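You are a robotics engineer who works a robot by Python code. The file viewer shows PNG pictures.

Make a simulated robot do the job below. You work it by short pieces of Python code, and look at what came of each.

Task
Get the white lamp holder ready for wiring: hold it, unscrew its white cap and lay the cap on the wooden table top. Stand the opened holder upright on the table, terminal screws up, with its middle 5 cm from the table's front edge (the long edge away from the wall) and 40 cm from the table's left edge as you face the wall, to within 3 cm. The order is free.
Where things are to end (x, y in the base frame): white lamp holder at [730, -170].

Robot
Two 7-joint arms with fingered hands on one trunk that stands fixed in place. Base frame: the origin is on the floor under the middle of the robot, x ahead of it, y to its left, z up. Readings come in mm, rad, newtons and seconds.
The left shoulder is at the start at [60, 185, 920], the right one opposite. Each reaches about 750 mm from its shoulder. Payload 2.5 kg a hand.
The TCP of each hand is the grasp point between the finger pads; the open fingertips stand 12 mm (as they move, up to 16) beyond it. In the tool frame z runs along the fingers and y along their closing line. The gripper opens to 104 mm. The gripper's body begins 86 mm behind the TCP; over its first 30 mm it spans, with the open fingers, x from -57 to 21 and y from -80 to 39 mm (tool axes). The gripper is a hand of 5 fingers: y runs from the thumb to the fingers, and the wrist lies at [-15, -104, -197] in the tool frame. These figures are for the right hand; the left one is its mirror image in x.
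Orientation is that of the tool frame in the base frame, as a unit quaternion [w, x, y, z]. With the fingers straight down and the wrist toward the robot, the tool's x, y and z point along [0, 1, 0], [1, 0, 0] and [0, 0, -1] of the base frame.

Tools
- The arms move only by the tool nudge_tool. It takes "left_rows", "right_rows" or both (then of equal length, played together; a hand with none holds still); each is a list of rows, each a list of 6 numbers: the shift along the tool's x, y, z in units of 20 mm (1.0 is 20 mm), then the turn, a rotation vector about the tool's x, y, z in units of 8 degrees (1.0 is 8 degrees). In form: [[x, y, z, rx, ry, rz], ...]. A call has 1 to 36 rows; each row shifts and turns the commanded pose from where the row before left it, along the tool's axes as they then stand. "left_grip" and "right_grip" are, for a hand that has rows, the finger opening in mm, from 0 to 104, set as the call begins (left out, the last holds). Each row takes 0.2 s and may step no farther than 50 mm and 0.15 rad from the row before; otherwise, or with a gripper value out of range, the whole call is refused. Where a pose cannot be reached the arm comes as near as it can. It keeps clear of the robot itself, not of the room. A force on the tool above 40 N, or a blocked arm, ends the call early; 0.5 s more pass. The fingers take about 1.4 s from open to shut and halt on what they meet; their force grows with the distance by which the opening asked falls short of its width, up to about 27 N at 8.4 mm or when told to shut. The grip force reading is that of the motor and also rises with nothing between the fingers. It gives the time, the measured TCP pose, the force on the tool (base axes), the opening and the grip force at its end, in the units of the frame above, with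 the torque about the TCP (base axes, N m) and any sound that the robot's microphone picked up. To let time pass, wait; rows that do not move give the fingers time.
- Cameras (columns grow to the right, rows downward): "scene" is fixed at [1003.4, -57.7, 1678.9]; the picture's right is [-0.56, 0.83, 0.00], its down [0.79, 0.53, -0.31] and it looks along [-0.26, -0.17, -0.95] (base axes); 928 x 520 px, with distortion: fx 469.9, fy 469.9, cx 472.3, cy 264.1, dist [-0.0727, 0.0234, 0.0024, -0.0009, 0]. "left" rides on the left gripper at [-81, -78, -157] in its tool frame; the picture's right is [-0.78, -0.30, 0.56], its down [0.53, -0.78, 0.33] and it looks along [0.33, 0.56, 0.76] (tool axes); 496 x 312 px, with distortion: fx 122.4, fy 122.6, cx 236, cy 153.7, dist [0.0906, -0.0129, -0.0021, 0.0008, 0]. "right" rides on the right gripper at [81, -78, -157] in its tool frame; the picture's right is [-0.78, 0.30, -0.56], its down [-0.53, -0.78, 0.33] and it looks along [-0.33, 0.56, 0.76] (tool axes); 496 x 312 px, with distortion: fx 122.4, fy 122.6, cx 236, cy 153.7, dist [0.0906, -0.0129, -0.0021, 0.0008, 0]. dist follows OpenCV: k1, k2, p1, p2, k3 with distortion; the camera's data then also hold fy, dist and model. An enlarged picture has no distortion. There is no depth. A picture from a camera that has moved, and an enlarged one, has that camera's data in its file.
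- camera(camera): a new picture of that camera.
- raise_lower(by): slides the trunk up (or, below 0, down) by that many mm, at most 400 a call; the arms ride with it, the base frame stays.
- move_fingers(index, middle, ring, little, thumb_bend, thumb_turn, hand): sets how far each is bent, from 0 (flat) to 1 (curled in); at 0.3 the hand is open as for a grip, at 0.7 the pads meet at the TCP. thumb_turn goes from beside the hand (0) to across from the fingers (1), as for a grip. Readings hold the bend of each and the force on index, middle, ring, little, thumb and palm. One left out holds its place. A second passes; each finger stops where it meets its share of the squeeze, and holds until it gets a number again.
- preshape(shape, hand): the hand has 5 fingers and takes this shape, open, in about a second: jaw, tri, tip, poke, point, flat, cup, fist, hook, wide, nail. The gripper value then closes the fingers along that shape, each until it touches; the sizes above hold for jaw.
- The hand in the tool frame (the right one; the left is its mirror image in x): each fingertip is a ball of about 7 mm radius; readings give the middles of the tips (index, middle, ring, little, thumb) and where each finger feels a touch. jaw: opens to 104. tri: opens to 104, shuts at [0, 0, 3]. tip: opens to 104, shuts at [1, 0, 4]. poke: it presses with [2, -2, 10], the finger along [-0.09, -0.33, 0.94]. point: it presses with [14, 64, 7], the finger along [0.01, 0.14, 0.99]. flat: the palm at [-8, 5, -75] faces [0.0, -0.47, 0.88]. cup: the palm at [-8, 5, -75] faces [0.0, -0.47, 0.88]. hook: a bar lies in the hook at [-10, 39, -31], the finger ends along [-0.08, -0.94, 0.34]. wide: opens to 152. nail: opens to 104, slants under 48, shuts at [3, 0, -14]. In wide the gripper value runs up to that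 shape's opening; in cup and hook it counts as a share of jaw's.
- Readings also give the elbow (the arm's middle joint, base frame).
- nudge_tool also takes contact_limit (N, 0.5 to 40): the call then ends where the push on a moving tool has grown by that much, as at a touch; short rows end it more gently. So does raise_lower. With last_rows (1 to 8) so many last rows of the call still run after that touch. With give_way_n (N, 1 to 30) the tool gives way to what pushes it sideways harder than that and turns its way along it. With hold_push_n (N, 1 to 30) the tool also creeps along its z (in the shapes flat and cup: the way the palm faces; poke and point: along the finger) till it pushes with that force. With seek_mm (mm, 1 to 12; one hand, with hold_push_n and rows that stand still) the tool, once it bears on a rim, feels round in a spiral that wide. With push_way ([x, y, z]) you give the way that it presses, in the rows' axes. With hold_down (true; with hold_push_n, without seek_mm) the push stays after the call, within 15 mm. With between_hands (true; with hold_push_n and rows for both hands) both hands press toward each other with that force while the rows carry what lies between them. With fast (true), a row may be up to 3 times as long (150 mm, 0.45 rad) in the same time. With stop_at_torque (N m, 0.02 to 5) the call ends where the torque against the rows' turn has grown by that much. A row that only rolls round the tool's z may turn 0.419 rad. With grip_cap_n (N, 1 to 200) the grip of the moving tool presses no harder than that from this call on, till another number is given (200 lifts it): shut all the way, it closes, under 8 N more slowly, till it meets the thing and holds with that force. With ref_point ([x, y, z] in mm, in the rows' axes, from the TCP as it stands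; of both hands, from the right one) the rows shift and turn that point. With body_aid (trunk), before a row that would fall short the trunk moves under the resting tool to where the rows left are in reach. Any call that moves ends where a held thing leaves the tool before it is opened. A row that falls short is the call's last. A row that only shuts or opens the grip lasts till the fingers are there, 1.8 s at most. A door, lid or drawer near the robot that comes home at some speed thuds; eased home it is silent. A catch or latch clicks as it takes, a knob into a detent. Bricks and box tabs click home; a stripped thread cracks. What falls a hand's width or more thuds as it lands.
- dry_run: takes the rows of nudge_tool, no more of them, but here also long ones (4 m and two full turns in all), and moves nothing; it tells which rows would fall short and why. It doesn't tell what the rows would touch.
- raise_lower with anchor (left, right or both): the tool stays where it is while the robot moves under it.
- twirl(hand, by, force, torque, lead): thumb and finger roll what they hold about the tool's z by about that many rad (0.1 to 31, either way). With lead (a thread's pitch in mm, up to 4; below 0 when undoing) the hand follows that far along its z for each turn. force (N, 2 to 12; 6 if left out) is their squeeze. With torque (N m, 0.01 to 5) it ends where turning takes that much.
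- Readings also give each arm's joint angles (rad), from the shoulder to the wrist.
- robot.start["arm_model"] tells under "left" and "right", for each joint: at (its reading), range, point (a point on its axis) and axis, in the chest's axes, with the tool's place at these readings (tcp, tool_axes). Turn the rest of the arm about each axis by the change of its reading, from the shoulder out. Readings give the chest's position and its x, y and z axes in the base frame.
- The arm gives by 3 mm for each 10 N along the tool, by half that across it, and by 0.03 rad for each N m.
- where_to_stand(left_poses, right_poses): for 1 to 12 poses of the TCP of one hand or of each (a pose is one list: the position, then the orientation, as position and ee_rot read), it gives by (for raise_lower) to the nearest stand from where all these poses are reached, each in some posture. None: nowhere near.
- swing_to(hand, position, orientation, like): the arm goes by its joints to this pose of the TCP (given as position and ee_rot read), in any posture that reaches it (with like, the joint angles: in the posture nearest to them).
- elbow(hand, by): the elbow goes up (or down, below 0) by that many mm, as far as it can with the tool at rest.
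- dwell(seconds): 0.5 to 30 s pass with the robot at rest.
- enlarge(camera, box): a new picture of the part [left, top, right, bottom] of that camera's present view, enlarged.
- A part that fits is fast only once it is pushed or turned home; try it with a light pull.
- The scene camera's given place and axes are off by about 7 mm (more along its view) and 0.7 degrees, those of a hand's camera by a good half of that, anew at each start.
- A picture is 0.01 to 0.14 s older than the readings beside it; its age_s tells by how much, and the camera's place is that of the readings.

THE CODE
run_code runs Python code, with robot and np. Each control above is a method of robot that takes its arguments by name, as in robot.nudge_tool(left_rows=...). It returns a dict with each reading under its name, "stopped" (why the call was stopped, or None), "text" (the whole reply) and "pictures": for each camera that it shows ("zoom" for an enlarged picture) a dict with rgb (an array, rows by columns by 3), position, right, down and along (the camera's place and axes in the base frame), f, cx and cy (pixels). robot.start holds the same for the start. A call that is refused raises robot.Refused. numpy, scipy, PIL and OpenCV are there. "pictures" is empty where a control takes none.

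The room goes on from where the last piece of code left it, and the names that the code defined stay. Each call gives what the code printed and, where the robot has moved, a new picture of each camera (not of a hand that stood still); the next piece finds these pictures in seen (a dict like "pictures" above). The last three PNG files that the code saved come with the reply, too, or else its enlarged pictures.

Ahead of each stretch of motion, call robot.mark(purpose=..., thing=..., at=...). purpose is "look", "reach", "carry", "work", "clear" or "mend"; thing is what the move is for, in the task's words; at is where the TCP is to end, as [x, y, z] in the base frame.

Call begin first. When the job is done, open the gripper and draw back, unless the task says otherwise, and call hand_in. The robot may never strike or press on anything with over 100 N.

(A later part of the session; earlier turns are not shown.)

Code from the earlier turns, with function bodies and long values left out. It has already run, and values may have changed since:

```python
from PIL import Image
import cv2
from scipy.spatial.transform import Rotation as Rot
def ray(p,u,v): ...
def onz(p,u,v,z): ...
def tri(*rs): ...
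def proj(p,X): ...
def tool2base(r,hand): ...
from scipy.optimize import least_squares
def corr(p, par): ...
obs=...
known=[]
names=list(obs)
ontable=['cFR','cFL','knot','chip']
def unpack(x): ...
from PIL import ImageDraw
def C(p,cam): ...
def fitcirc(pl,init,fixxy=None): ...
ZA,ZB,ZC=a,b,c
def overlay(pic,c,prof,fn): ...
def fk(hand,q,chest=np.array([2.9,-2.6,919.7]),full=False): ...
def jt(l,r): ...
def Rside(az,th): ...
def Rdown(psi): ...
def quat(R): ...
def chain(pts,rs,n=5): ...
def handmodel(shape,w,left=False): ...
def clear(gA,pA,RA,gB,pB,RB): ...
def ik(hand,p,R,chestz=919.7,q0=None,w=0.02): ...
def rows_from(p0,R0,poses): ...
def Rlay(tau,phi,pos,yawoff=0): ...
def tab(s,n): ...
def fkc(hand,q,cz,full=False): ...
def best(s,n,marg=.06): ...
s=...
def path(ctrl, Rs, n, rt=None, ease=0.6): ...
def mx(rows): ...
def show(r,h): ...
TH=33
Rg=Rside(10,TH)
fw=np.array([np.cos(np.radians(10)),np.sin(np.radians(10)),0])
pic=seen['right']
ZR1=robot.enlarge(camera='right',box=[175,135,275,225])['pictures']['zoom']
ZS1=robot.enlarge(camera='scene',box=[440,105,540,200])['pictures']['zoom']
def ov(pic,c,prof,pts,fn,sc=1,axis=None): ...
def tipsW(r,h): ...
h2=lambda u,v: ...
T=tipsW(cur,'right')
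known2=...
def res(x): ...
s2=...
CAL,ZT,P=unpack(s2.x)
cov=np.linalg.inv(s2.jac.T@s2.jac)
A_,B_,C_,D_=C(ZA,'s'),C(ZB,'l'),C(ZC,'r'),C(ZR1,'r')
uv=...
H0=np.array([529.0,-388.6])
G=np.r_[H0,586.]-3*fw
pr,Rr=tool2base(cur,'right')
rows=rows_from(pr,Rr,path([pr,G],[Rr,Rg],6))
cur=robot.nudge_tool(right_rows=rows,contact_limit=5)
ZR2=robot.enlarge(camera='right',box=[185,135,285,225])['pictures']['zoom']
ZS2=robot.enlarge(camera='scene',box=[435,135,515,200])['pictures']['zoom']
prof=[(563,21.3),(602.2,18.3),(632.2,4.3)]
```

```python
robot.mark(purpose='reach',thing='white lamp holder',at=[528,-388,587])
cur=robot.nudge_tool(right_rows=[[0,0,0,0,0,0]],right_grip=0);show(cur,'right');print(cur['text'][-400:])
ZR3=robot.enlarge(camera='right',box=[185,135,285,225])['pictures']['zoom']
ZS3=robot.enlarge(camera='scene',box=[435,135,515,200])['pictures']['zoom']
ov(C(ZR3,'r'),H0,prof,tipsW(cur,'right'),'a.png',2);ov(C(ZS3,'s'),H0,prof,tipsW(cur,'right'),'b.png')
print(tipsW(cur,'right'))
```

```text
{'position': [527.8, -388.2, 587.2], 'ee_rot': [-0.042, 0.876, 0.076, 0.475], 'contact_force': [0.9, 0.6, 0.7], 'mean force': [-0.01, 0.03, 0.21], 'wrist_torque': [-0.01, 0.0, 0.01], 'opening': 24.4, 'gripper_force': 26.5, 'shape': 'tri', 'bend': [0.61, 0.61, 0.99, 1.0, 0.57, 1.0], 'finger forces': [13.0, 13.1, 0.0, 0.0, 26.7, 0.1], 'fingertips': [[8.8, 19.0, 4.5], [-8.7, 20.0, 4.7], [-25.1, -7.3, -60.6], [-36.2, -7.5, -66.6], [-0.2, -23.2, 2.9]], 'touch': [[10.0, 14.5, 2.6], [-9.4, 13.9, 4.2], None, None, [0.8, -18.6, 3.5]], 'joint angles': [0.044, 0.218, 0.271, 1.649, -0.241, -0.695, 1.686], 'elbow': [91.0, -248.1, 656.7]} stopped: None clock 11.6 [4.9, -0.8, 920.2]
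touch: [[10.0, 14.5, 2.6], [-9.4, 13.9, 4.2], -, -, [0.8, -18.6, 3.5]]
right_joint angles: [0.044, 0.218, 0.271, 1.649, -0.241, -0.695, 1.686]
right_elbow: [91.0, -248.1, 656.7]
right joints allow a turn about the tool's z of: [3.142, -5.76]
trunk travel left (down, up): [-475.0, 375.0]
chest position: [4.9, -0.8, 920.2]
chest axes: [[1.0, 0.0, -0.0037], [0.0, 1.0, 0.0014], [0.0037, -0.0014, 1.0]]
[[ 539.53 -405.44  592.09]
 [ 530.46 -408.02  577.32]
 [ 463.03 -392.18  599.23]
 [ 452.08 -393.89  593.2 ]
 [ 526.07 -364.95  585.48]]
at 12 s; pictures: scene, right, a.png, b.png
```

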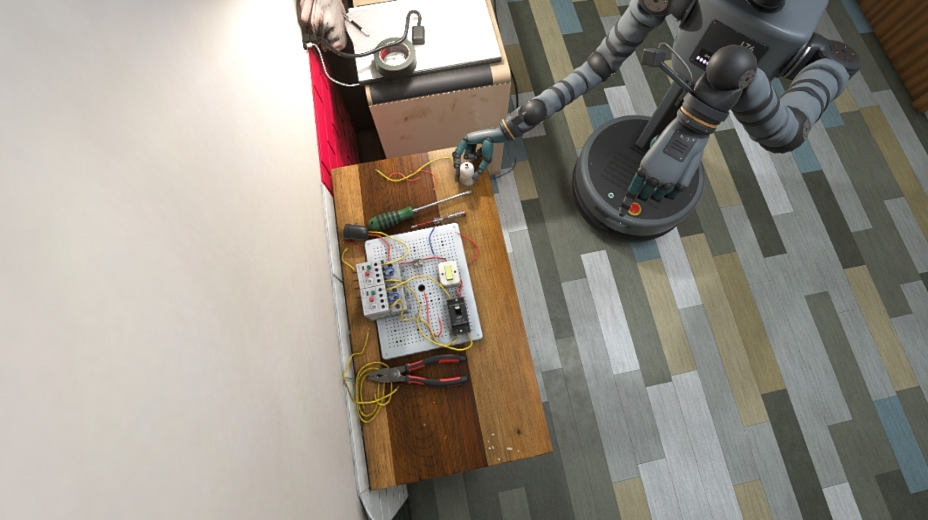

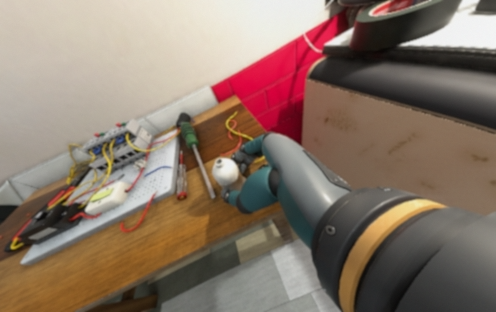

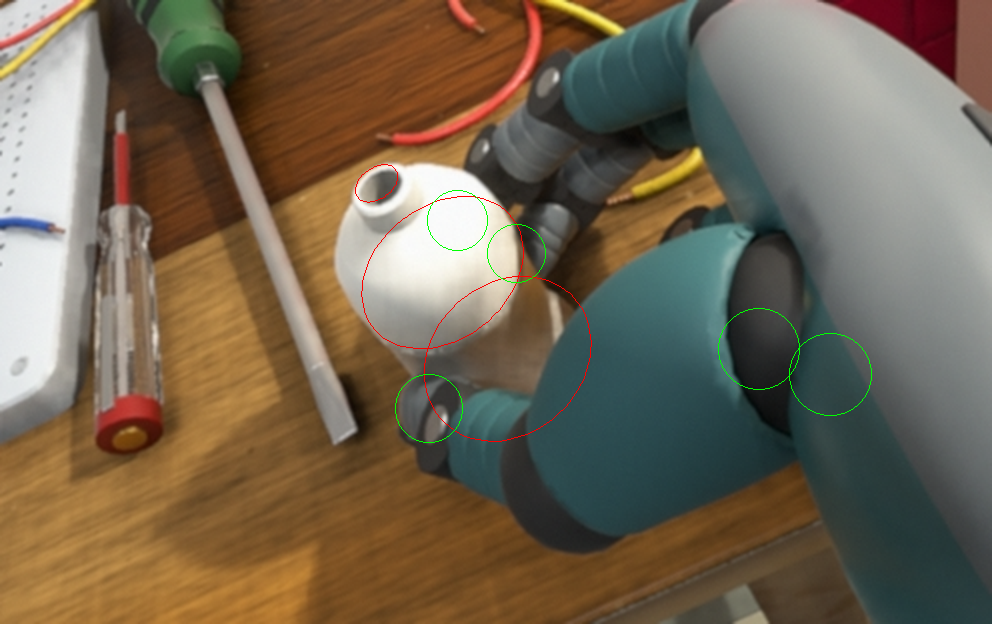

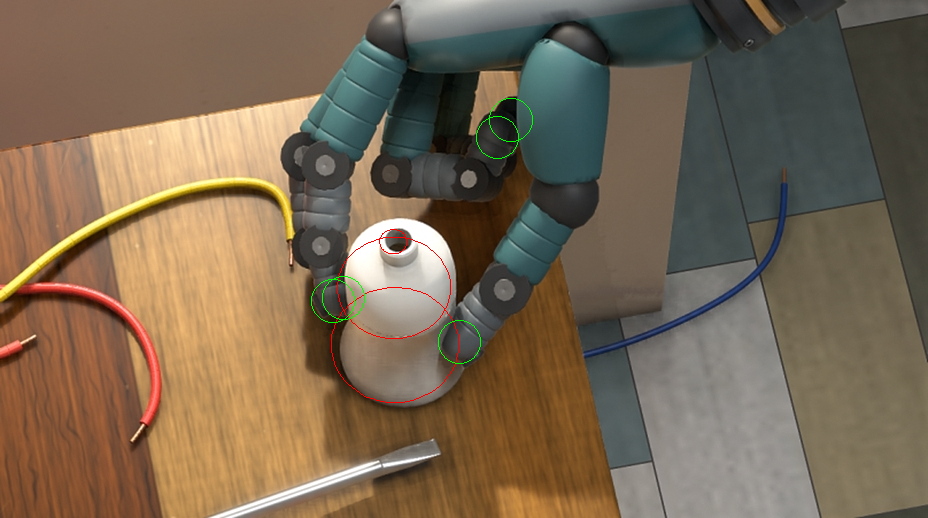

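```python
pr,Rr=tool2base(cur,'right');pl,Rl=tool2base(cur,'left')
S3,R3=C(ZS3,'s'),C(ZR3,'r')
hole,e=tri(ray(S3,398,241),ray(R3,*h2(381,187)));print(hole,e,Rr.T@(hole-pr))
# foot centre from the scene view
print(fitcirc([(S3,[(341,352),(352,385),(378,402),(404,407),(435,399),(458,376)])],[529,-386,563.5,21.3])[0])
def rfix(pic,pts,z,r):
    o=least_squares(lambda c:[np.hypot(*(onz(pic,u,v,z)[:2]-c))-r for u,v in pts],[529,-386]);return o.x,o.fun
print(rfix(S3,[(341,352),(352,385),(378,402),(404,407),(435,399),(458,376)],563.2,21.3))
print('before',rfix(C(ZS2,'s'),[(332,345),(343,378),(370,398),(396,403),(427,395),(450,373)],563.2,21.3),tri(ray(C(ZS2,'s'),393.5,241),ray(C(ZR2,'r'),*h2(377,183))))
U=np.array([450,-60,780.]);RU=Rside(97,TH);RL0=Rdown(-95)
n=24
psR=path([pr,pr+[0,0,130],[480,-300,780],U],[Rr,Rr,RU],n,rt=[0,.1,1])
LW=U+[0,0,29+62]
psL=path([pl,[500,0,930],LW],[Rl,RL0],n)
rowsR,rowsL=rows_from(pr,Rr,psR),rows_from(pl,Rl,psL);print(mx(rowsR),mx(rowsL))
gR=handmodel('tri',28);gL=handmodel('tip',56,True)
for i in (12,16,19,21,23):print(clear(gR,*psR[i],gL,*psL[i]))
print(robot.dry_run(right_rows=rowsR,left_rows=rowsL)['text'])
```

```text
[ 527.75 -387.89  631.87] [np.float64(0.27789387180109654), np.float64(0.27789387180115566)] [ 37.44  -0.38 -24.36]
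[1004.43  -56.78 1674.8     0.  ]
(array([ 528.86, -385.46]), array([-0.58,  0.27, -0.04,  0.11,  0.01, -0.44]))
before (array([ 529.07, -388.46]), array([-0.21, -0.05,  0.01,  0.14,  0.02, -0.29])) (array([ 528.8 , -388.67,  632.28]), [np.float64(0.025464994938162653), np.float64(0.025464994938123698)])
(np.float64(23.8), np.float64(0.091)) (np.float64(7.8), np.float64(0.09))
[(224, 'cam', 'index'), (225, 'thumb', 'index'), (234, 'cam', 'palm')]
[(127, 'index', 'index'), (132, 'thumb', 'index'), (144, 'middle', 'index')]
[(74, 'index', 'index'), (83, 'palm', 'index'), (84, 'thumb', 'index')]
[(50, 'index', 'index'), (51, 'palm', 'index'), (61, 'thumb', 'index')]
[(35, 'palm', 'index'), (39, 'index', 'index'), (43, 'thumb', 'index')]
every row is in reach
left fingertips at the last pose, as now bent (base frame): [[444.0, -116.0, 870.0], [459.0, -56.0, 918.0], [475.0, -54.0, 926.0], [487.0, -53.0, 933.0], [455.0, 1.0, 869.0]]
right fingertips at the last pose, as now bent (base frame): [[466.0, -49.0, 783.0], [468.0, -58.0, 768.0], [449.0, -124.0, 790.0], [449.0, -135.0, 785.0], [424.0, -60.0, 776.0]]
at 12 s; pictures: scene
```

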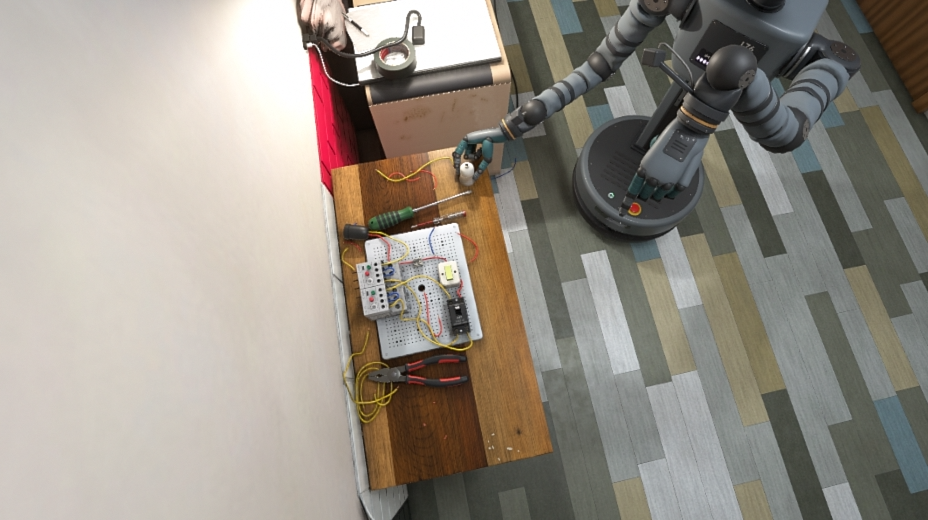

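```python
ax=np.array([527.75-528.8,-387.89+385.6,68.7]);ax/=np.linalg.norm(ax)
axT=Rr.T@ax;holeT=Rr.T@(hole-pr)
def upright(R,aT):
    a=R@aT;v=np.cross(a,[0,0,1.]);return Rot.from_rotvec(v/np.linalg.norm(v)*np.arcsin(np.linalg.norm(v))).as_matrix()@R
RU=upright(Rside(97,TH),axT)
n=20
psR=path([pr,pr+[0,0,130],[480,-300,780],U],[Rr,Rr,RU],n,rt=[0,.1,1])
hW=U+RU@holeT;LW=hW+[0,0,42]
psL=path([pl,[500,0,930],LW],[Rl,RL0],n)
rowsR,rowsL=rows_from(pr,Rr,psR),rows_from(pl,Rl,psL);print(mx(rowsR),mx(rowsL),hW)
robot.mark(purpose='carry',thing='white lamp holder',at=[float(v) for v in U])
cur=robot.nudge_tool(right_rows=rowsR,left_rows=rowsL,left_grip=54);show(cur,'right');show(cur,'left')
def zoomat(cam,X,w,h):
    pic=robot.camera(camera=cam)['pictures'][cam];u,v=proj(C(pic,cam[0]),X)[0]
    return C(robot.enlarge(camera=cam,box=[int(u-w),int(v-h),int(u+w),int(v+h)])['pictures']['zoom'],cam[0])
def ov2(pic,top,a,prof,pts,fn,sc=1):
    im=Image.fromarray(pic['rgb']).resize((pic['rgb'].shape[1]*sc,pic['rgb'].shape[0]*sc),Image.LANCZOS);d=ImageDraw.Draw(im)
    e1=np.cross(a,[0,1,0.]);e1/=np.linalg.norm(e1);e2=np.cross(a,e1);t=np.linspace(0,2*np.pi,80)[:,None]
    for dz,r in prof:
        uv=(proj(pic,top+a*dz+r*(np.cos(t)*e1+np.sin(t)*e2))+.5)*sc-.5;d.line([tuple(x) for x in uv],fill=(255,0,0),width=1)
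    for X in pts:
        u,v=(proj(pic,X)[0]+.5)*sc-.5;rr=7*pic['f']/((X-pic['position'])@pic['along'])*sc;d.ellipse([u-rr,v-rr,u+rr,v+rr],outline=(0,255,0))
    im.save(fn)
PROF=[(0,4.3),(-30,18.3),(-69,21.3)]
def look(w=45):
    global VS,VL,VR
    pr,Rr=tool2base(cur,'right');top=pr+Rr@holeT;a=Rr@axT
    T=np.r_[tipsW(cur,'right')[[0,1,4]],tipsW(cur,'left')[[0,1,4]]]
    VS=zoomat('scene',top-15*a,w,w);VL=zoomat('left',top-10*a,55,42);VR=zoomat('right',top-10*a,55,45)
    ov2(VS,top,a,PROF,T,'a.png');ov2(VL,top,a,PROF,T,'b.png',2);ov2(VR,top,a,PROF,T,'c.png',2)
look()
```

```text
(np.float64(28.6), np.float64(0.109)) (np.float64(9.6), np.float64(0.108)) [448.23 -59.28 824.63]
{'position': [449.5, -60.1, 776.1], 'ee_rot': [-0.339, 0.58, 0.668, 0.319], 'contact_force': [-0.5, -0.5, -0.1], 'wrist_torque': [-0.02, 0.0, 0.02], 'opening': 23.8, 'gripper_force': 27.1, 'shape': 'tri', 'bend': [0.61, 0.61, 1.0, 1.0, 0.57, 1.0], 'finger forces': [13.2, 12.9, 0.0, 0.0, 26.6, 0.1], 'fingertips': [[7.3, 18.0, 4.0], [-8.8, 19.4, 4.4], [-25.2, -5.3, -65.2], [-37.0, -6.7, -70.7], [-0.2, -23.2, 2.9]], 'touch': [[8.0, 15.7, 2.2], [-9.1, 15.1, 4.1], None, None, [0.9, -19.4, 3.1]], 'joint angles': [0.482, 0.705, -0.284, 2.046, 1.286, -1.08, 0.855], 'elbow': [176.8, -357.1, 741.6]} stopped: None clock 16.8 [4.7, -1.4, 916.9]
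{'position': [448.9, -57.7, 865.6], 'ee_rot': [0.001, 0.999, -0.042, -0.001], 'contact_force': [0.3, 0.3, -0.3], 'wrist_torque': [0.01, 0.02, 0.0], 'opening': 52.9, 'gripper_force': 0.1, 'shape': 'tip', 'bend': [0.49, 0.93, 0.95, 0.96, 0.5, 1.0], 'finger forces': [0.0, 0.0, 0.0, 0.0, 0.1, 0.0], 'fingertips': [[0.5, 34.5, 3.7], [7.9, -3.4, -47.4], [25.3, -7.6, -55.9], [35.9, -7.7, -61.9], [0.2, -34.5, 3.6]], 'joint angles': [1.56, 0.148, -0.915, 1.196, 1.684, -1.635, -0.567], 'elbow': [332.7, 211.0, 924.3]} stopped: None clock 16.8 [4.7, -1.4, 916.9]
at 17 s; pictures: scene, right, left, a.png, b.png, c.png
```

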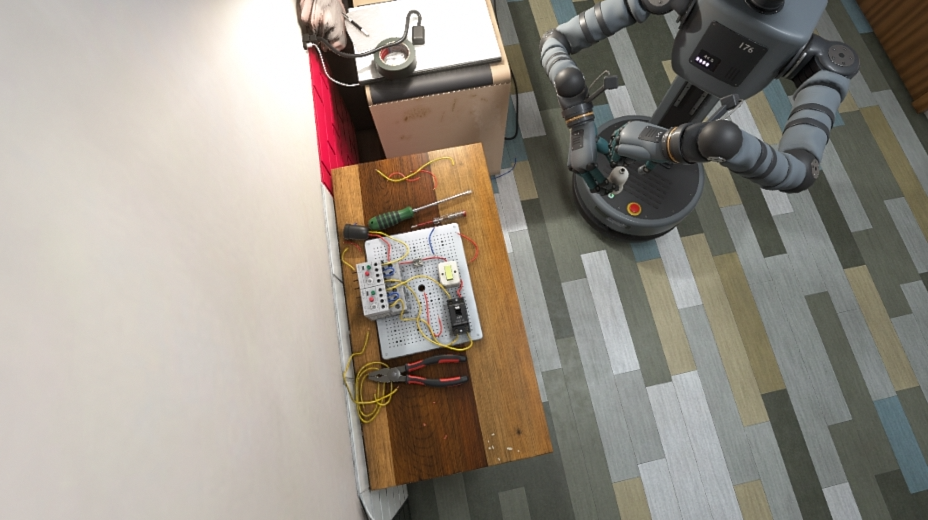

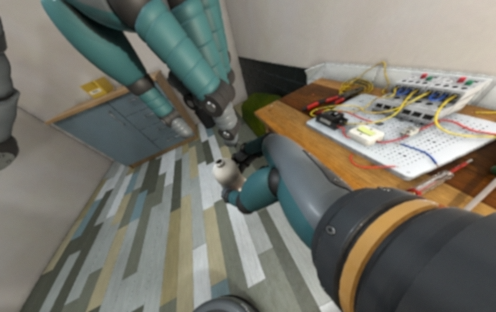

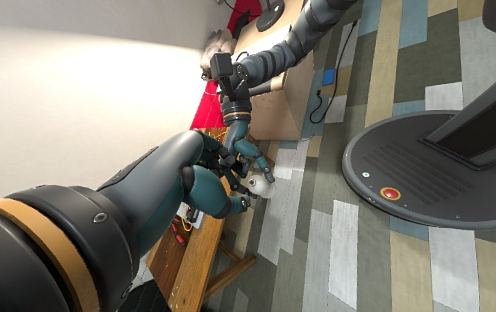

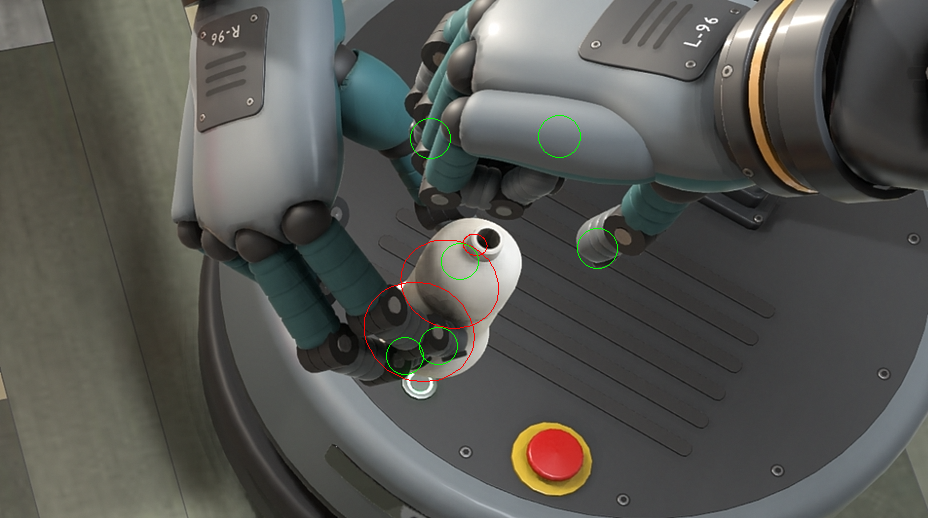

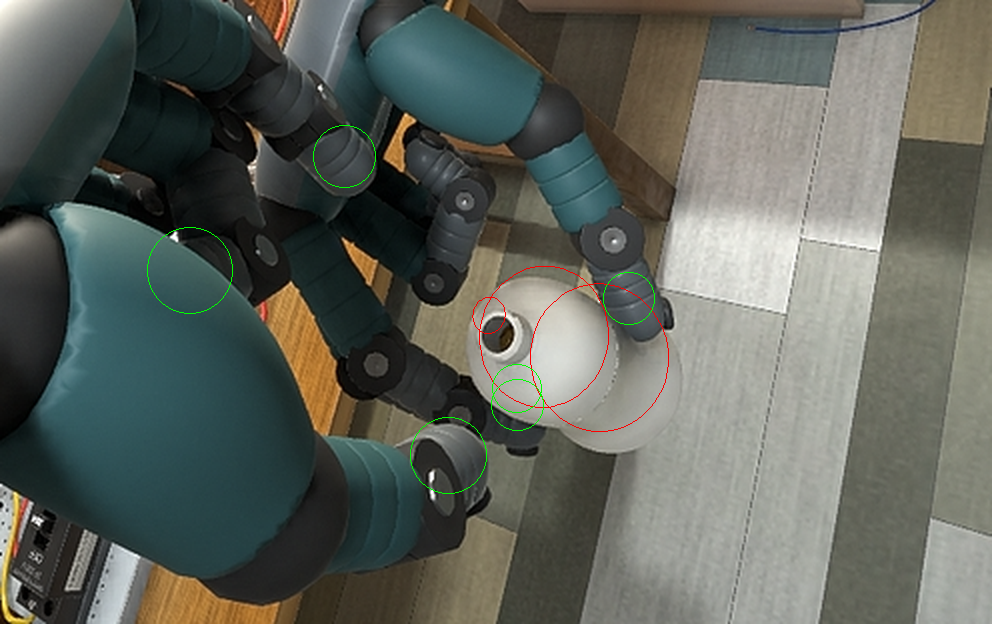

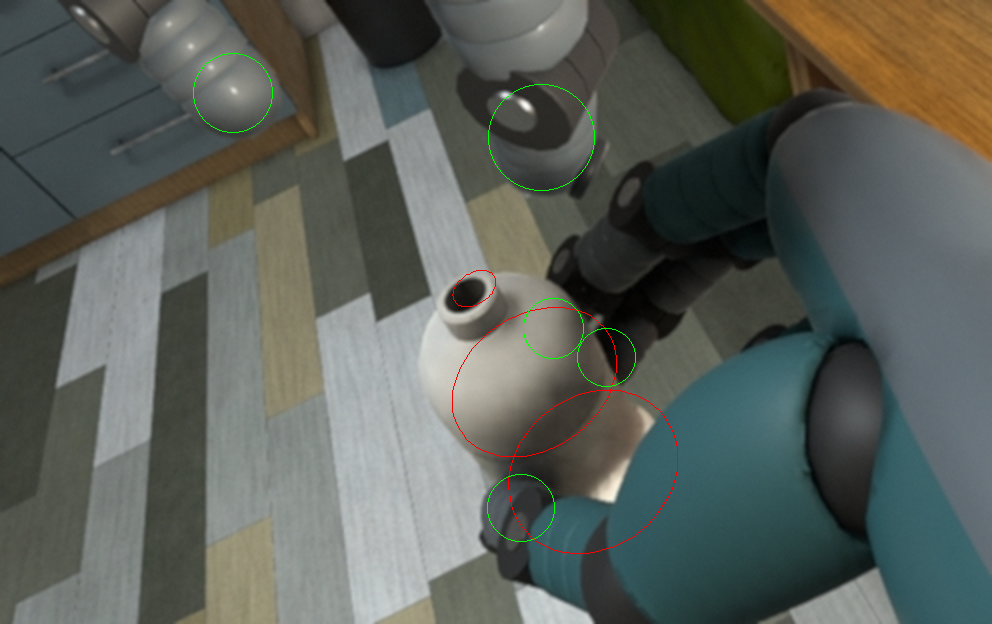

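```python
pr,Rr=tool2base(cur,'right');top=pr+Rr@holeT
V1=zoomat('left',top-15*np.array([0,0,1])+[-2,4,0],30,24)
V2=zoomat('right',top-15*np.array([0,0,1])+[-2,4,0],30,26)
V3=zoomat('scene',top-20*np.array([0,0,1])+[-2,4,0],22,22)
for v,f,sc in ((V1,'a.png',2),(V2,'b.png',2),(V3,'c.png',1)):
    Image.fromarray(v['rgb']).resize((v['rgb'].shape[1]*sc,v['rgb'].shape[0]*sc),Image.LANCZOS).save(f)
```

```text
at 17 s; pictures: a.png, b.png, c.png
```

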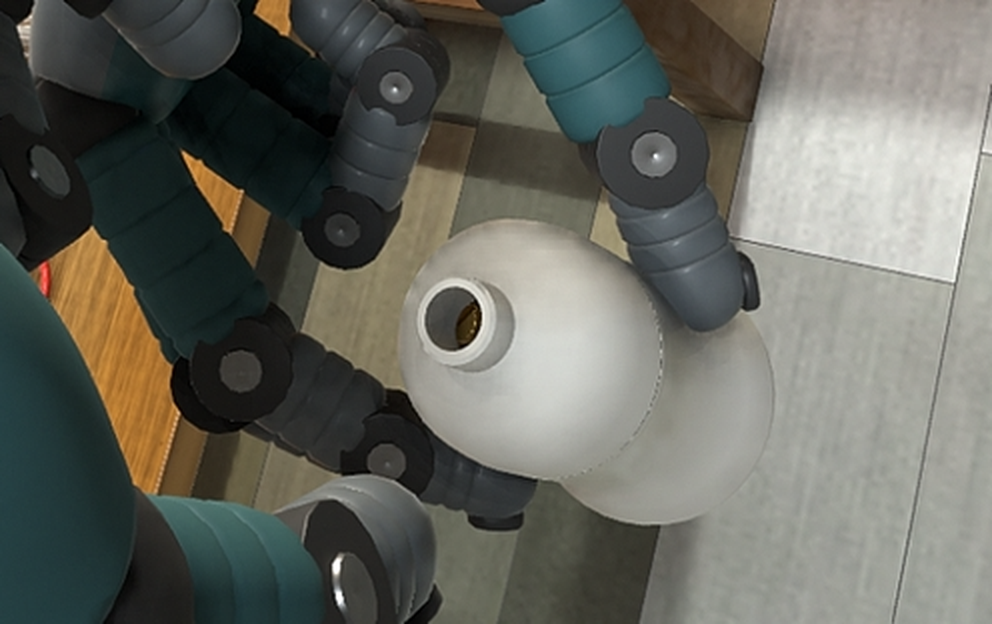

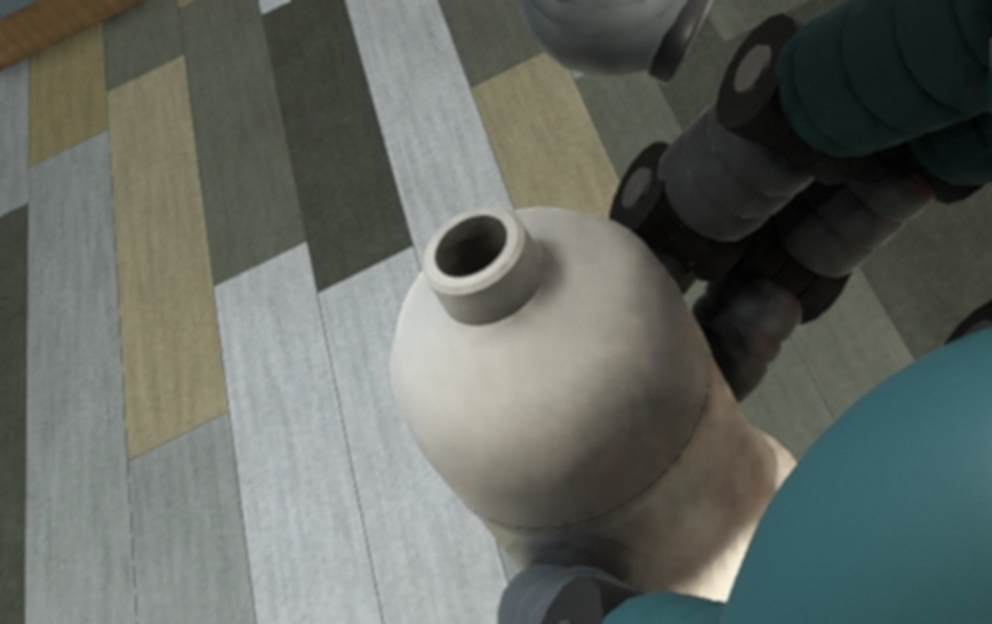

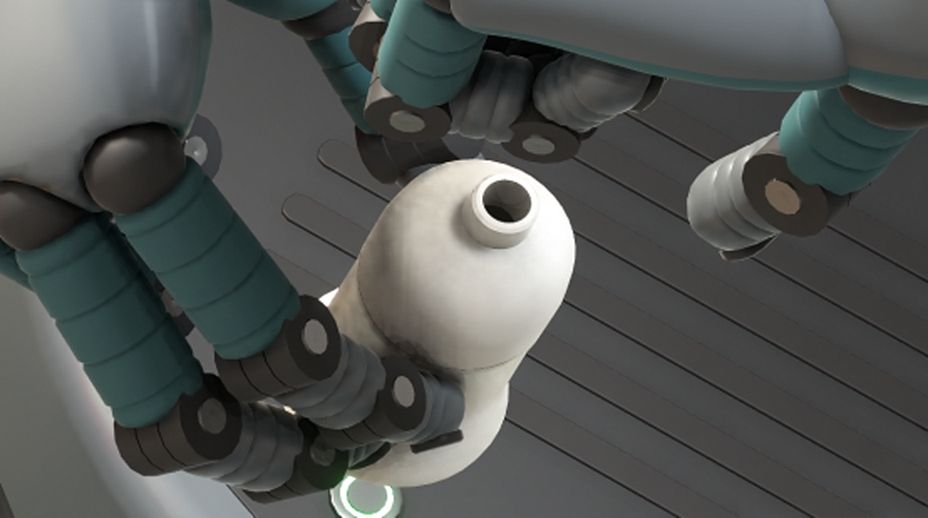

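```python
def shift(p,d,w=np.zeros(3),c=None):
    q=dict(p);Rw=Rot.from_rotvec(w).as_matrix();q['position']=p['position']+d
    for k in ('right','down','along'): q[k]=Rw@p[k]
    return q
def circ_res(pic,c,a,r,pts):
    o=[]
    for u,v in pts:
        O,d=ray(pic,u,v);X=O+d*((c-O)@a)/(d@a);o.append(np.linalg.norm(X-c)-r)
    return o
def pt_res(pic,X,uv):
    O,d=ray(pic,*uv);return list(np.cross(X-O,d))
H=lambda L:[h2(*p) for p in L]
TL=tipsW(cur,'left');pl,Rl=tool2base(cur,'left')
def f(x):
    top=x[:3];a=np.r_[x[3:5],1];a/=np.linalg.norm(a)
    dS,dL,dR,wL=x[5:8],x[8:11],x[11:14],x[14:17];iP,iD=x[17:20],x[20:23]
    s_,l_,r_=shift(V3,dS),shift(V1,dL,wL),shift(V2,dR)
    o=list(dS/4)+list(dL/2.5)+list(dR/4)+list(wL/.006)
    m=pt_res(l_,top,h2(453,319))+pt_res(r_,top,h2(471,246))+pt_res(s_,top,(506,201))
    m+=circ_res(l_,top-30*a,a,18.3,H([(650,290),(662,350),(650,410),(615,452),(570,476)]))
    m+=circ_res(r_,top-30*a,a,18.3,H([(490,522),(540,528),(600,515),(660,476),(700,420),(713,370)]))
    m+=circ_res(s_,top-30*a,a,18.3,[(358,290),(372,325),(405,355),(465,370),(505,363)])
    m+=circ_res(l_,top-69*a,a,21.3,H([(745,315),(774,390),(762,455),(715,510),(660,524),(600,512),(565,486)]))
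    m+=circ_res(s_,top-69*a,a,21.3,[(507,400),(497,440),(465,474),(415,487),(370,480)])
    m+=pt_res(l_,iP,h2(238,370))+pt_res(r_,iP,h2(752,69))+pt_res(s_,iP,(314,336))
    m+=pt_res(l_,iD,h2(387,461))+pt_res(r_,iD,h2(636,187))+pt_res(s_,iD,(403,390))
    t=pt_res(shift(VL,dL,wL),TL[0],h2(344,163))+pt_res(shift(VR,dR),TL[4],h2(229,100))+pt_res(shift(VR,dR),TL[0],h2(540,147))+pt_res(s_,TL[4],(725,210))
    return np.r_[o,np.array(m)/.4,np.array(t)/.8]
o=least_squares(f,np.r_[top,0,0,np.zeros(12),480,-90,810,478,-65,797.])
x=o.x;print(o.cost,x[:3],np.degrees(x[3:5]),x[5:8],x[8:11],x[11:14],np.degrees(x[14:17]),x[17:20],x[20:23]);print(o.fun)
TOP=x[:3].copy();AX=np.r_[x[3:5],1];AX/=np.linalg.norm(AX)
print('pred',top,'left tcp',pl,'in right frame',Rr.T@(TOP-x[11:14]-pr),holeT,Rr.T@AX,axT)
print('tips rel axis',[( (T_+x[11:14]-TOP)@AX, (T_+x[11:14]-TOP)-((T_+x[11:14]-TOP)@AX)*AX) for T_ in tipsW(cur,'right')[[0,1,4]]])
```

```text
19.98175090756765 [446.72 -56.51 821.2 ] [-0.47 -1.33] [4.43 0.39 0.83] [-1.06 -1.8  -1.02] [0.42 0.81 1.16] [-0.07 -0.26 -0.19] [484.09 -71.8  812.6 ] [475.13 -53.42 796.93]
[ 1.11  0.1   0.21 -0.42 -0.72 -0.41  0.1   0.2   0.29 -0.21 -0.76 -0.56  1.51 -0.09  0.59 -0.53  0.4   0.04  0.63 -0.25 -0.42  0.3  -0.79 -0.45 -1.22 -0.7
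 -0.14 -0.7  -0.45 -0.17  0.13  0.81 -0.66 -0.19 -0.37 -1.32 -0.93 -0.6   0.57  0.82  0.98 -0.61 -0.64 -0.58 -1.31  0.15  1.59  0.92 -0.05 -0.09 -0.76  0.3
 -0.36  0.61  0.11  0.1   0.32 -0.07  0.46 -0.25  0.3  -0.4   0.02 -0.27 -0.08  0.51  0.05 -0.4   0.18 -0.32  1.25  0.06  1.45  0.83  0.19  0.99 -1.39 -2.54
  0.85]
pred [447.52 -59.2  820.72] left tcp [448.9 -57.7 865.6] in right frame [ 38.05  -1.38 -22.34] [ 37.44  -0.38 -24.36] [ 0.81  0.02 -0.58] [ 0.83  0.03 -0.56]
tips rel axis [(np.float64(-39.91450612784404), array([19.68,  5.87,  0.3 ])), (np.float64(-53.17559030585324), array([22.48, -2.94,  0.12])), (np.float64(-46.255745564844126), array([-20.42,  -4.44,  -0.27]))]
at 17 s; pictures: none, as the robot has not moved
```

```python
b0=robot.enlarge(camera='right',box=[200,145,260,200])['pictures']['zoom']
cur=robot.dwell(seconds=3);show(cur,'right')
b1=robot.enlarge(camera='right',box=[200,145,260,200])['pictures']['zoom']
Image.fromarray(np.hstack([b0['rgb'],b1['rgb']])).save('a.png')
def holec(p):
    g=cv2.cvtColor(p['rgb'],cv2.COLOR_RGB2GRAY).astype(float);u,v=proj(C(p,'r'),TOP)[0].astype(int)
    w=g[v-22:v+22,u-22:u+22];m=w<50;yy,xx=np.nonzero(m);return xx.mean()+u-22,yy.mean()+v-22,m.sum()
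print(holec(b0),holec(b1),b0['f'])
```

```text
{'position': [449.5, -60.0, 776.1], 'ee_rot': [-0.339, 0.58, 0.668, 0.319], 'contact_force': [-0.8, -0.2, 0.0], 'mean force': [-0.02, 0.06, -0.36], 'wrist_torque': [-0.01, -0.01, 0.0], 'opening': 23.3, 'gripper_force': 27.4, 'shape': 'tri', 'bend': [0.61, 0.61, 1.0, 1.0, 0.57, 1.0], 'finger forces': [13.8, 13.0, 0.1, 0.0, 27.5, 0.0], 'fingertips': [[7.3, 18.0, 4.0], [-8.8, 19.4, 4.4], [-24.6, -4.2, -65.3], [-37.0, -6.7, -70.7], [-0.2, -23.2, 2.9]], 'touch': [[7.4, 15.2, 3.5], [-9.7, 15.1, 3.9], None, None, [-0.7, -18.7, 2.9]], 'joint angles': [0.482, 0.705, -0.284, 2.046, 1.286, -1.08, 0.855], 'elbow': [176.8, -357.1, 741.6]} stopped: None clock 19.8 [4.7, -1.4, 916.9]
(np.float64(185.333984375), np.float64(94.921875), np.int64(512)) (np.float64(185.80234833659492), np.float64(96.49510763209393), np.int64(511)) 701.0
at 20 s; pictures: scene, a.png
```

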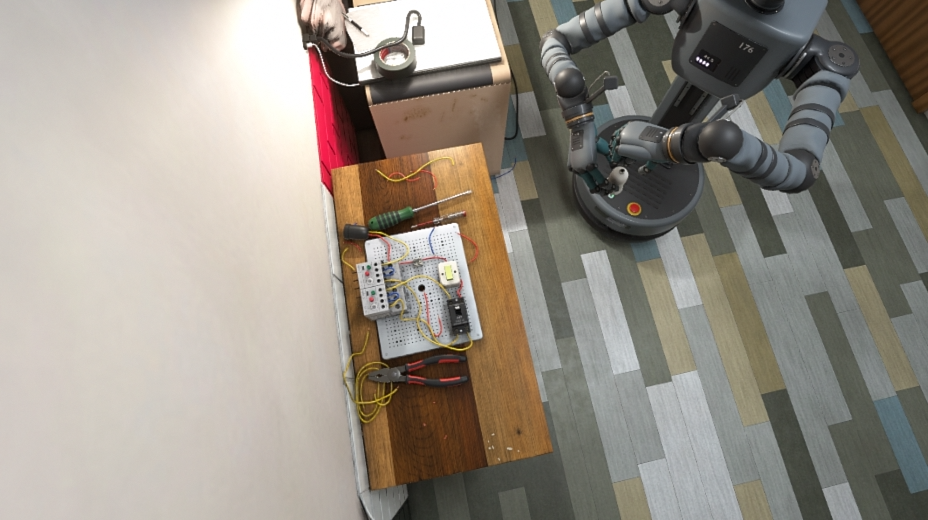

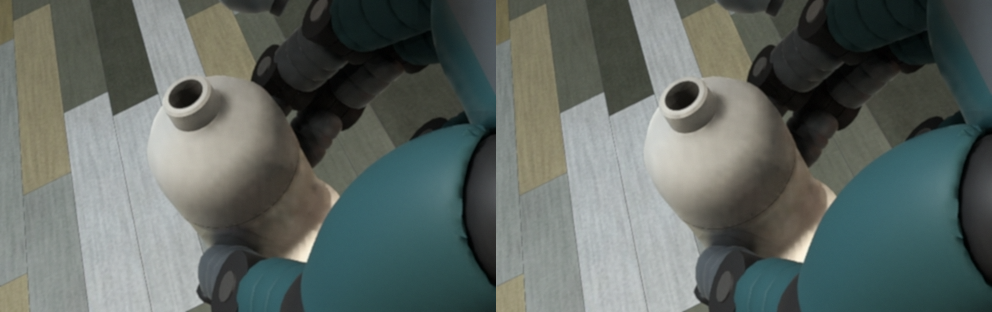

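```python
def align(R,zdir):
    v=np.cross(R[:,2],zdir);return Rot.from_rotvec(v/np.linalg.norm(v)*np.arcsin(np.linalg.norm(v))).as_matrix()@R
pl,Rl=tool2base(cur,'left')
RLc=align(Rl,-AX);PLc=TOP-AX*18.2+[0,0,-.4]
rows=rows_from(pl,Rl,path([pl,PLc+AX*35,PLc],[Rl,RLc,RLc],6))
print(robot.dry_run(left_rows=rows)['text'])
robot.mark(purpose='reach',thing='white cap',at=[float(v) for v in PLc])
cur=robot.nudge_tool(left_rows=rows,contact_limit=4);show(cur,'left');show(cur,'right');print(PLc)
def look2(top=None,a=None):
    global V1,V2,V3
    top=TOP if top is None else top;a=AX if a is None else a
    V1=zoomat('left',top-18*a,45,36);V2=zoomat('right',top-15*a,42,36);V3=zoomat('scene',top-20*a,30,30)
    T=np.r_[tipsW(cur,'left')[[0,4]]]
    ov2(shift(V1,x[8:11],x[14:17]),top,a,PROF,T,'a.png',2);ov2(shift(V2,x[11:14]),top,a,PROF,T,'b.png',2);ov2(shift(V3,x[5:8]),top,a,PROF,T,'c.png')
look2()
```

```text
every row is in reach
left fingertips at the last pose, as now bent (base frame): [[443.0, -90.0, 799.0], [455.0, -56.0, 851.0], [471.0, -52.0, 860.0], [482.0, -53.0, 866.0], [449.0, -23.0, 802.0]]
{'position': [445.8, -57.2, 803.8], 'ee_rot': [-0.009, 0.999, -0.042, 0.004], 'contact_force': [0.0, 0.5, -0.1], 'wrist_torque': [-0.01, 0.03, 0.02], 'opening': 52.9, 'gripper_force': 0.1, 'shape': 'tip', 'bend': [0.49, 0.93, 0.95, 0.96, 0.5, 1.0], 'finger forces': [0.1, 0.1, 0.1, 0.1, 0.0, 0.0], 'fingertips': [[0.5, 34.5, 3.7], [7.9, -3.4, -47.4], [25.3, -7.6, -55.9], [35.9, -7.7, -61.9], [0.2, -34.5, 3.6]], 'joint angles': [1.41, 0.202, -0.962, 1.335, 1.607, -1.555, -0.569], 'elbow': [324.3, 222.4, 887.2]} stopped: None clock 23.5 [4.7, -1.4, 916.9]
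{'position': [449.5, -60.0, 776.1], 'ee_rot': [-0.339, 0.58, 0.668, 0.319], 'contact_force': [-0.6, 0.5, -0.5], 'wrist_torque': [0.01, -0.01, -0.02], 'opening': 23.3, 'gripper_force': 27.1, 'shape': 'tri', 'bend': [0.61, 0.61, 1.0, 1.0, 0.57, 1.0], 'finger forces': [13.8, 13.0, 0.0, 0.0, 27.5, 0.0], 'fingertips': [[7.3, 18.0, 4.0], [-8.8, 19.4, 4.4], [-24.6, -4.2, -65.3], [-37.0, -6.7, -70.7], [-0.2, -23.2, 2.9]], 'touch': [[9.0, 14.8, 3.2], [-8.9, 15.2, 4.4], None, None, [-0.1, -18.7, 3.0]], 'joint angles': [0.48, 0.705, -0.284, 2.046, 1.286, -1.08, 0.855], 'elbow': [176.8, -357.1, 741.6]} stopped: None clock 23.5 [4.7, -1.4, 916.9]
[446.87 -56.08 802.6 ]
at 23 s; pictures: scene, left, a.png, b.png, c.png
```

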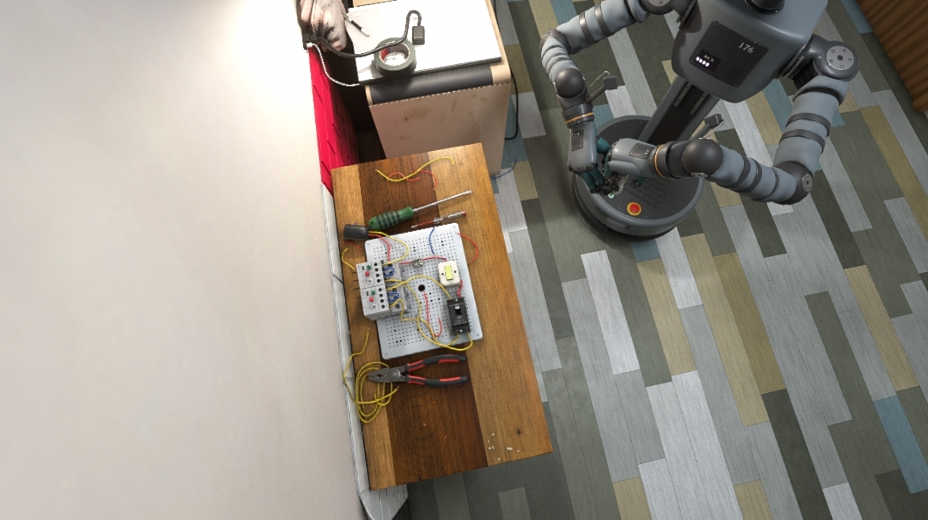

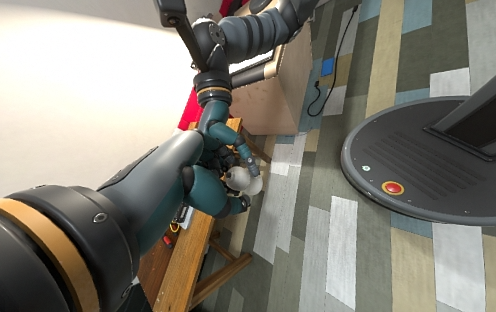

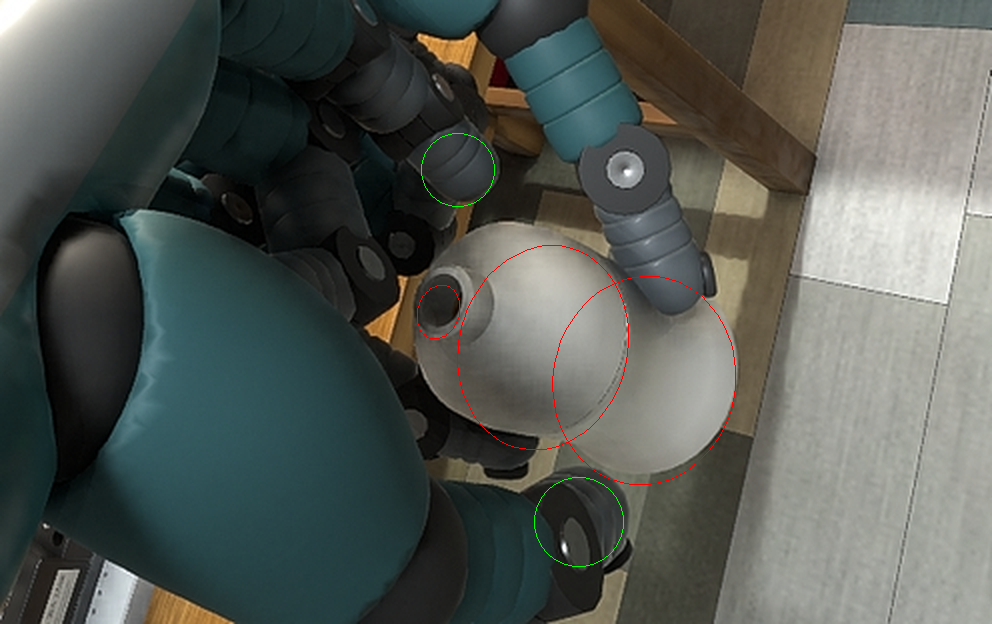

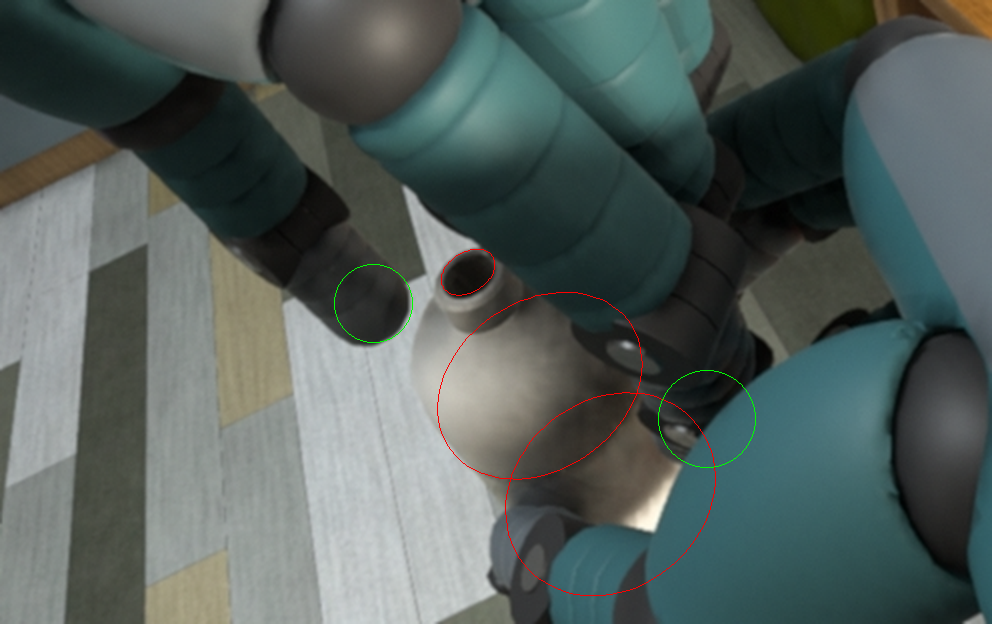

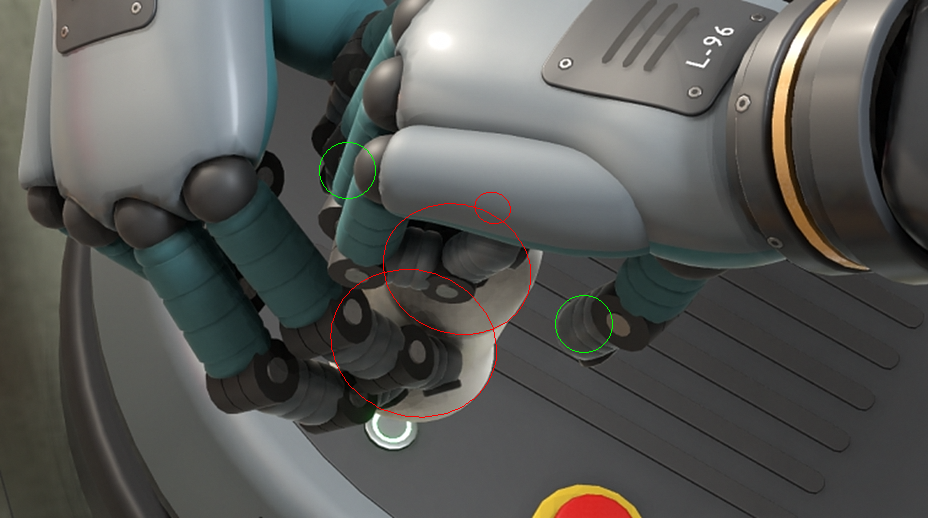

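```python
robot.mark(purpose='work',thing='white cap',at=[446,-57,804])
V1a,V2a=V1,V2
cur=robot.twirl(hand='left',by=-1.6,force=10,lead=-1.5);print(cur['text'])
look2()
```

```text
clock: 32.8
left_position: [444.8, -56.6, 804.6]
left_ee_rot: [-0.006, 0.729, 0.685, 0.01]
left_contact_force: [-5.4, -1.6, 2.6]
left_mean force: [-3.37, 0.53, 1.51]
left_wrist_torque: [0.0, -0.01, -0.03]
left_opening: 40.1
left_gripper_force: 0.1
left_shape: tip
left_bend: [0.55, 0.93, 0.95, 0.97, 0.55, 1.0]
left_finger forces: [0.0, 0.0, 0.0, 0.1, 0.0, 0.0]
left_fingertips: [[0.2, 26.9, 4.3], [9.0, -3.6, -47.1], [25.4, -7.3, -54.5], [36.1, -8.6, -61.7], [0.1, -28.1, 2.9]]
left_touch: [[-1.8, 29.9, 8.4], -, -, -, -]
left_joint angles: [1.386, 0.054, -1.049, 1.754, 0.731, -1.995, 1.203]
left_elbow: [327.1, 180.5, 876.2]
right_position: [450.1, -60.6, 776.4]
right_ee_rot: [-0.341, 0.582, 0.666, 0.318]
right_contact_force: [5.5, 0.8, -2.4]
right_mean force: [3.26, -0.22, -1.82]
right_wrist_torque: [-0.02, 0.19, 0.05]
right_opening: 23.5
right_gripper_force: 27.1
right_shape: tri
right_bend: [0.61, 0.61, 1.0, 1.0, 0.57, 1.0]
right_finger forces: [11.2, 13.9, 0.1, 0.1, 26.1, 0.0]
right_fingertips: [[7.0, 19.3, 4.3], [-8.8, 19.4, 4.4], [-24.6, -4.2, -65.3], [-37.0, -6.7, -70.7], [-0.2, -23.2, 2.9]]
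right_touch: [[6.7, 14.9, 3.1], [-9.5, 15.5, 3.6], -, -, [0.5, -19.4, 2.5]]
right_joint angles: [0.487, 0.705, -0.286, 2.042, 1.285, -1.087, 0.864]
right_elbow: [175.5, -357.5, 737.0]
trunk travel left (down, up): [-475.0, 375.0]
chest position: [3.5, -1.7, 915.2]
chest axes: [[1.0, 0.0, -0.0038], [0.0, 1.0, 0.0013], [0.0038, -0.0013, 1.0]]
fingers rolled: -1.606
strokes: 2
at 33 s; pictures: scene, left, a.png, b.png, c.png
```

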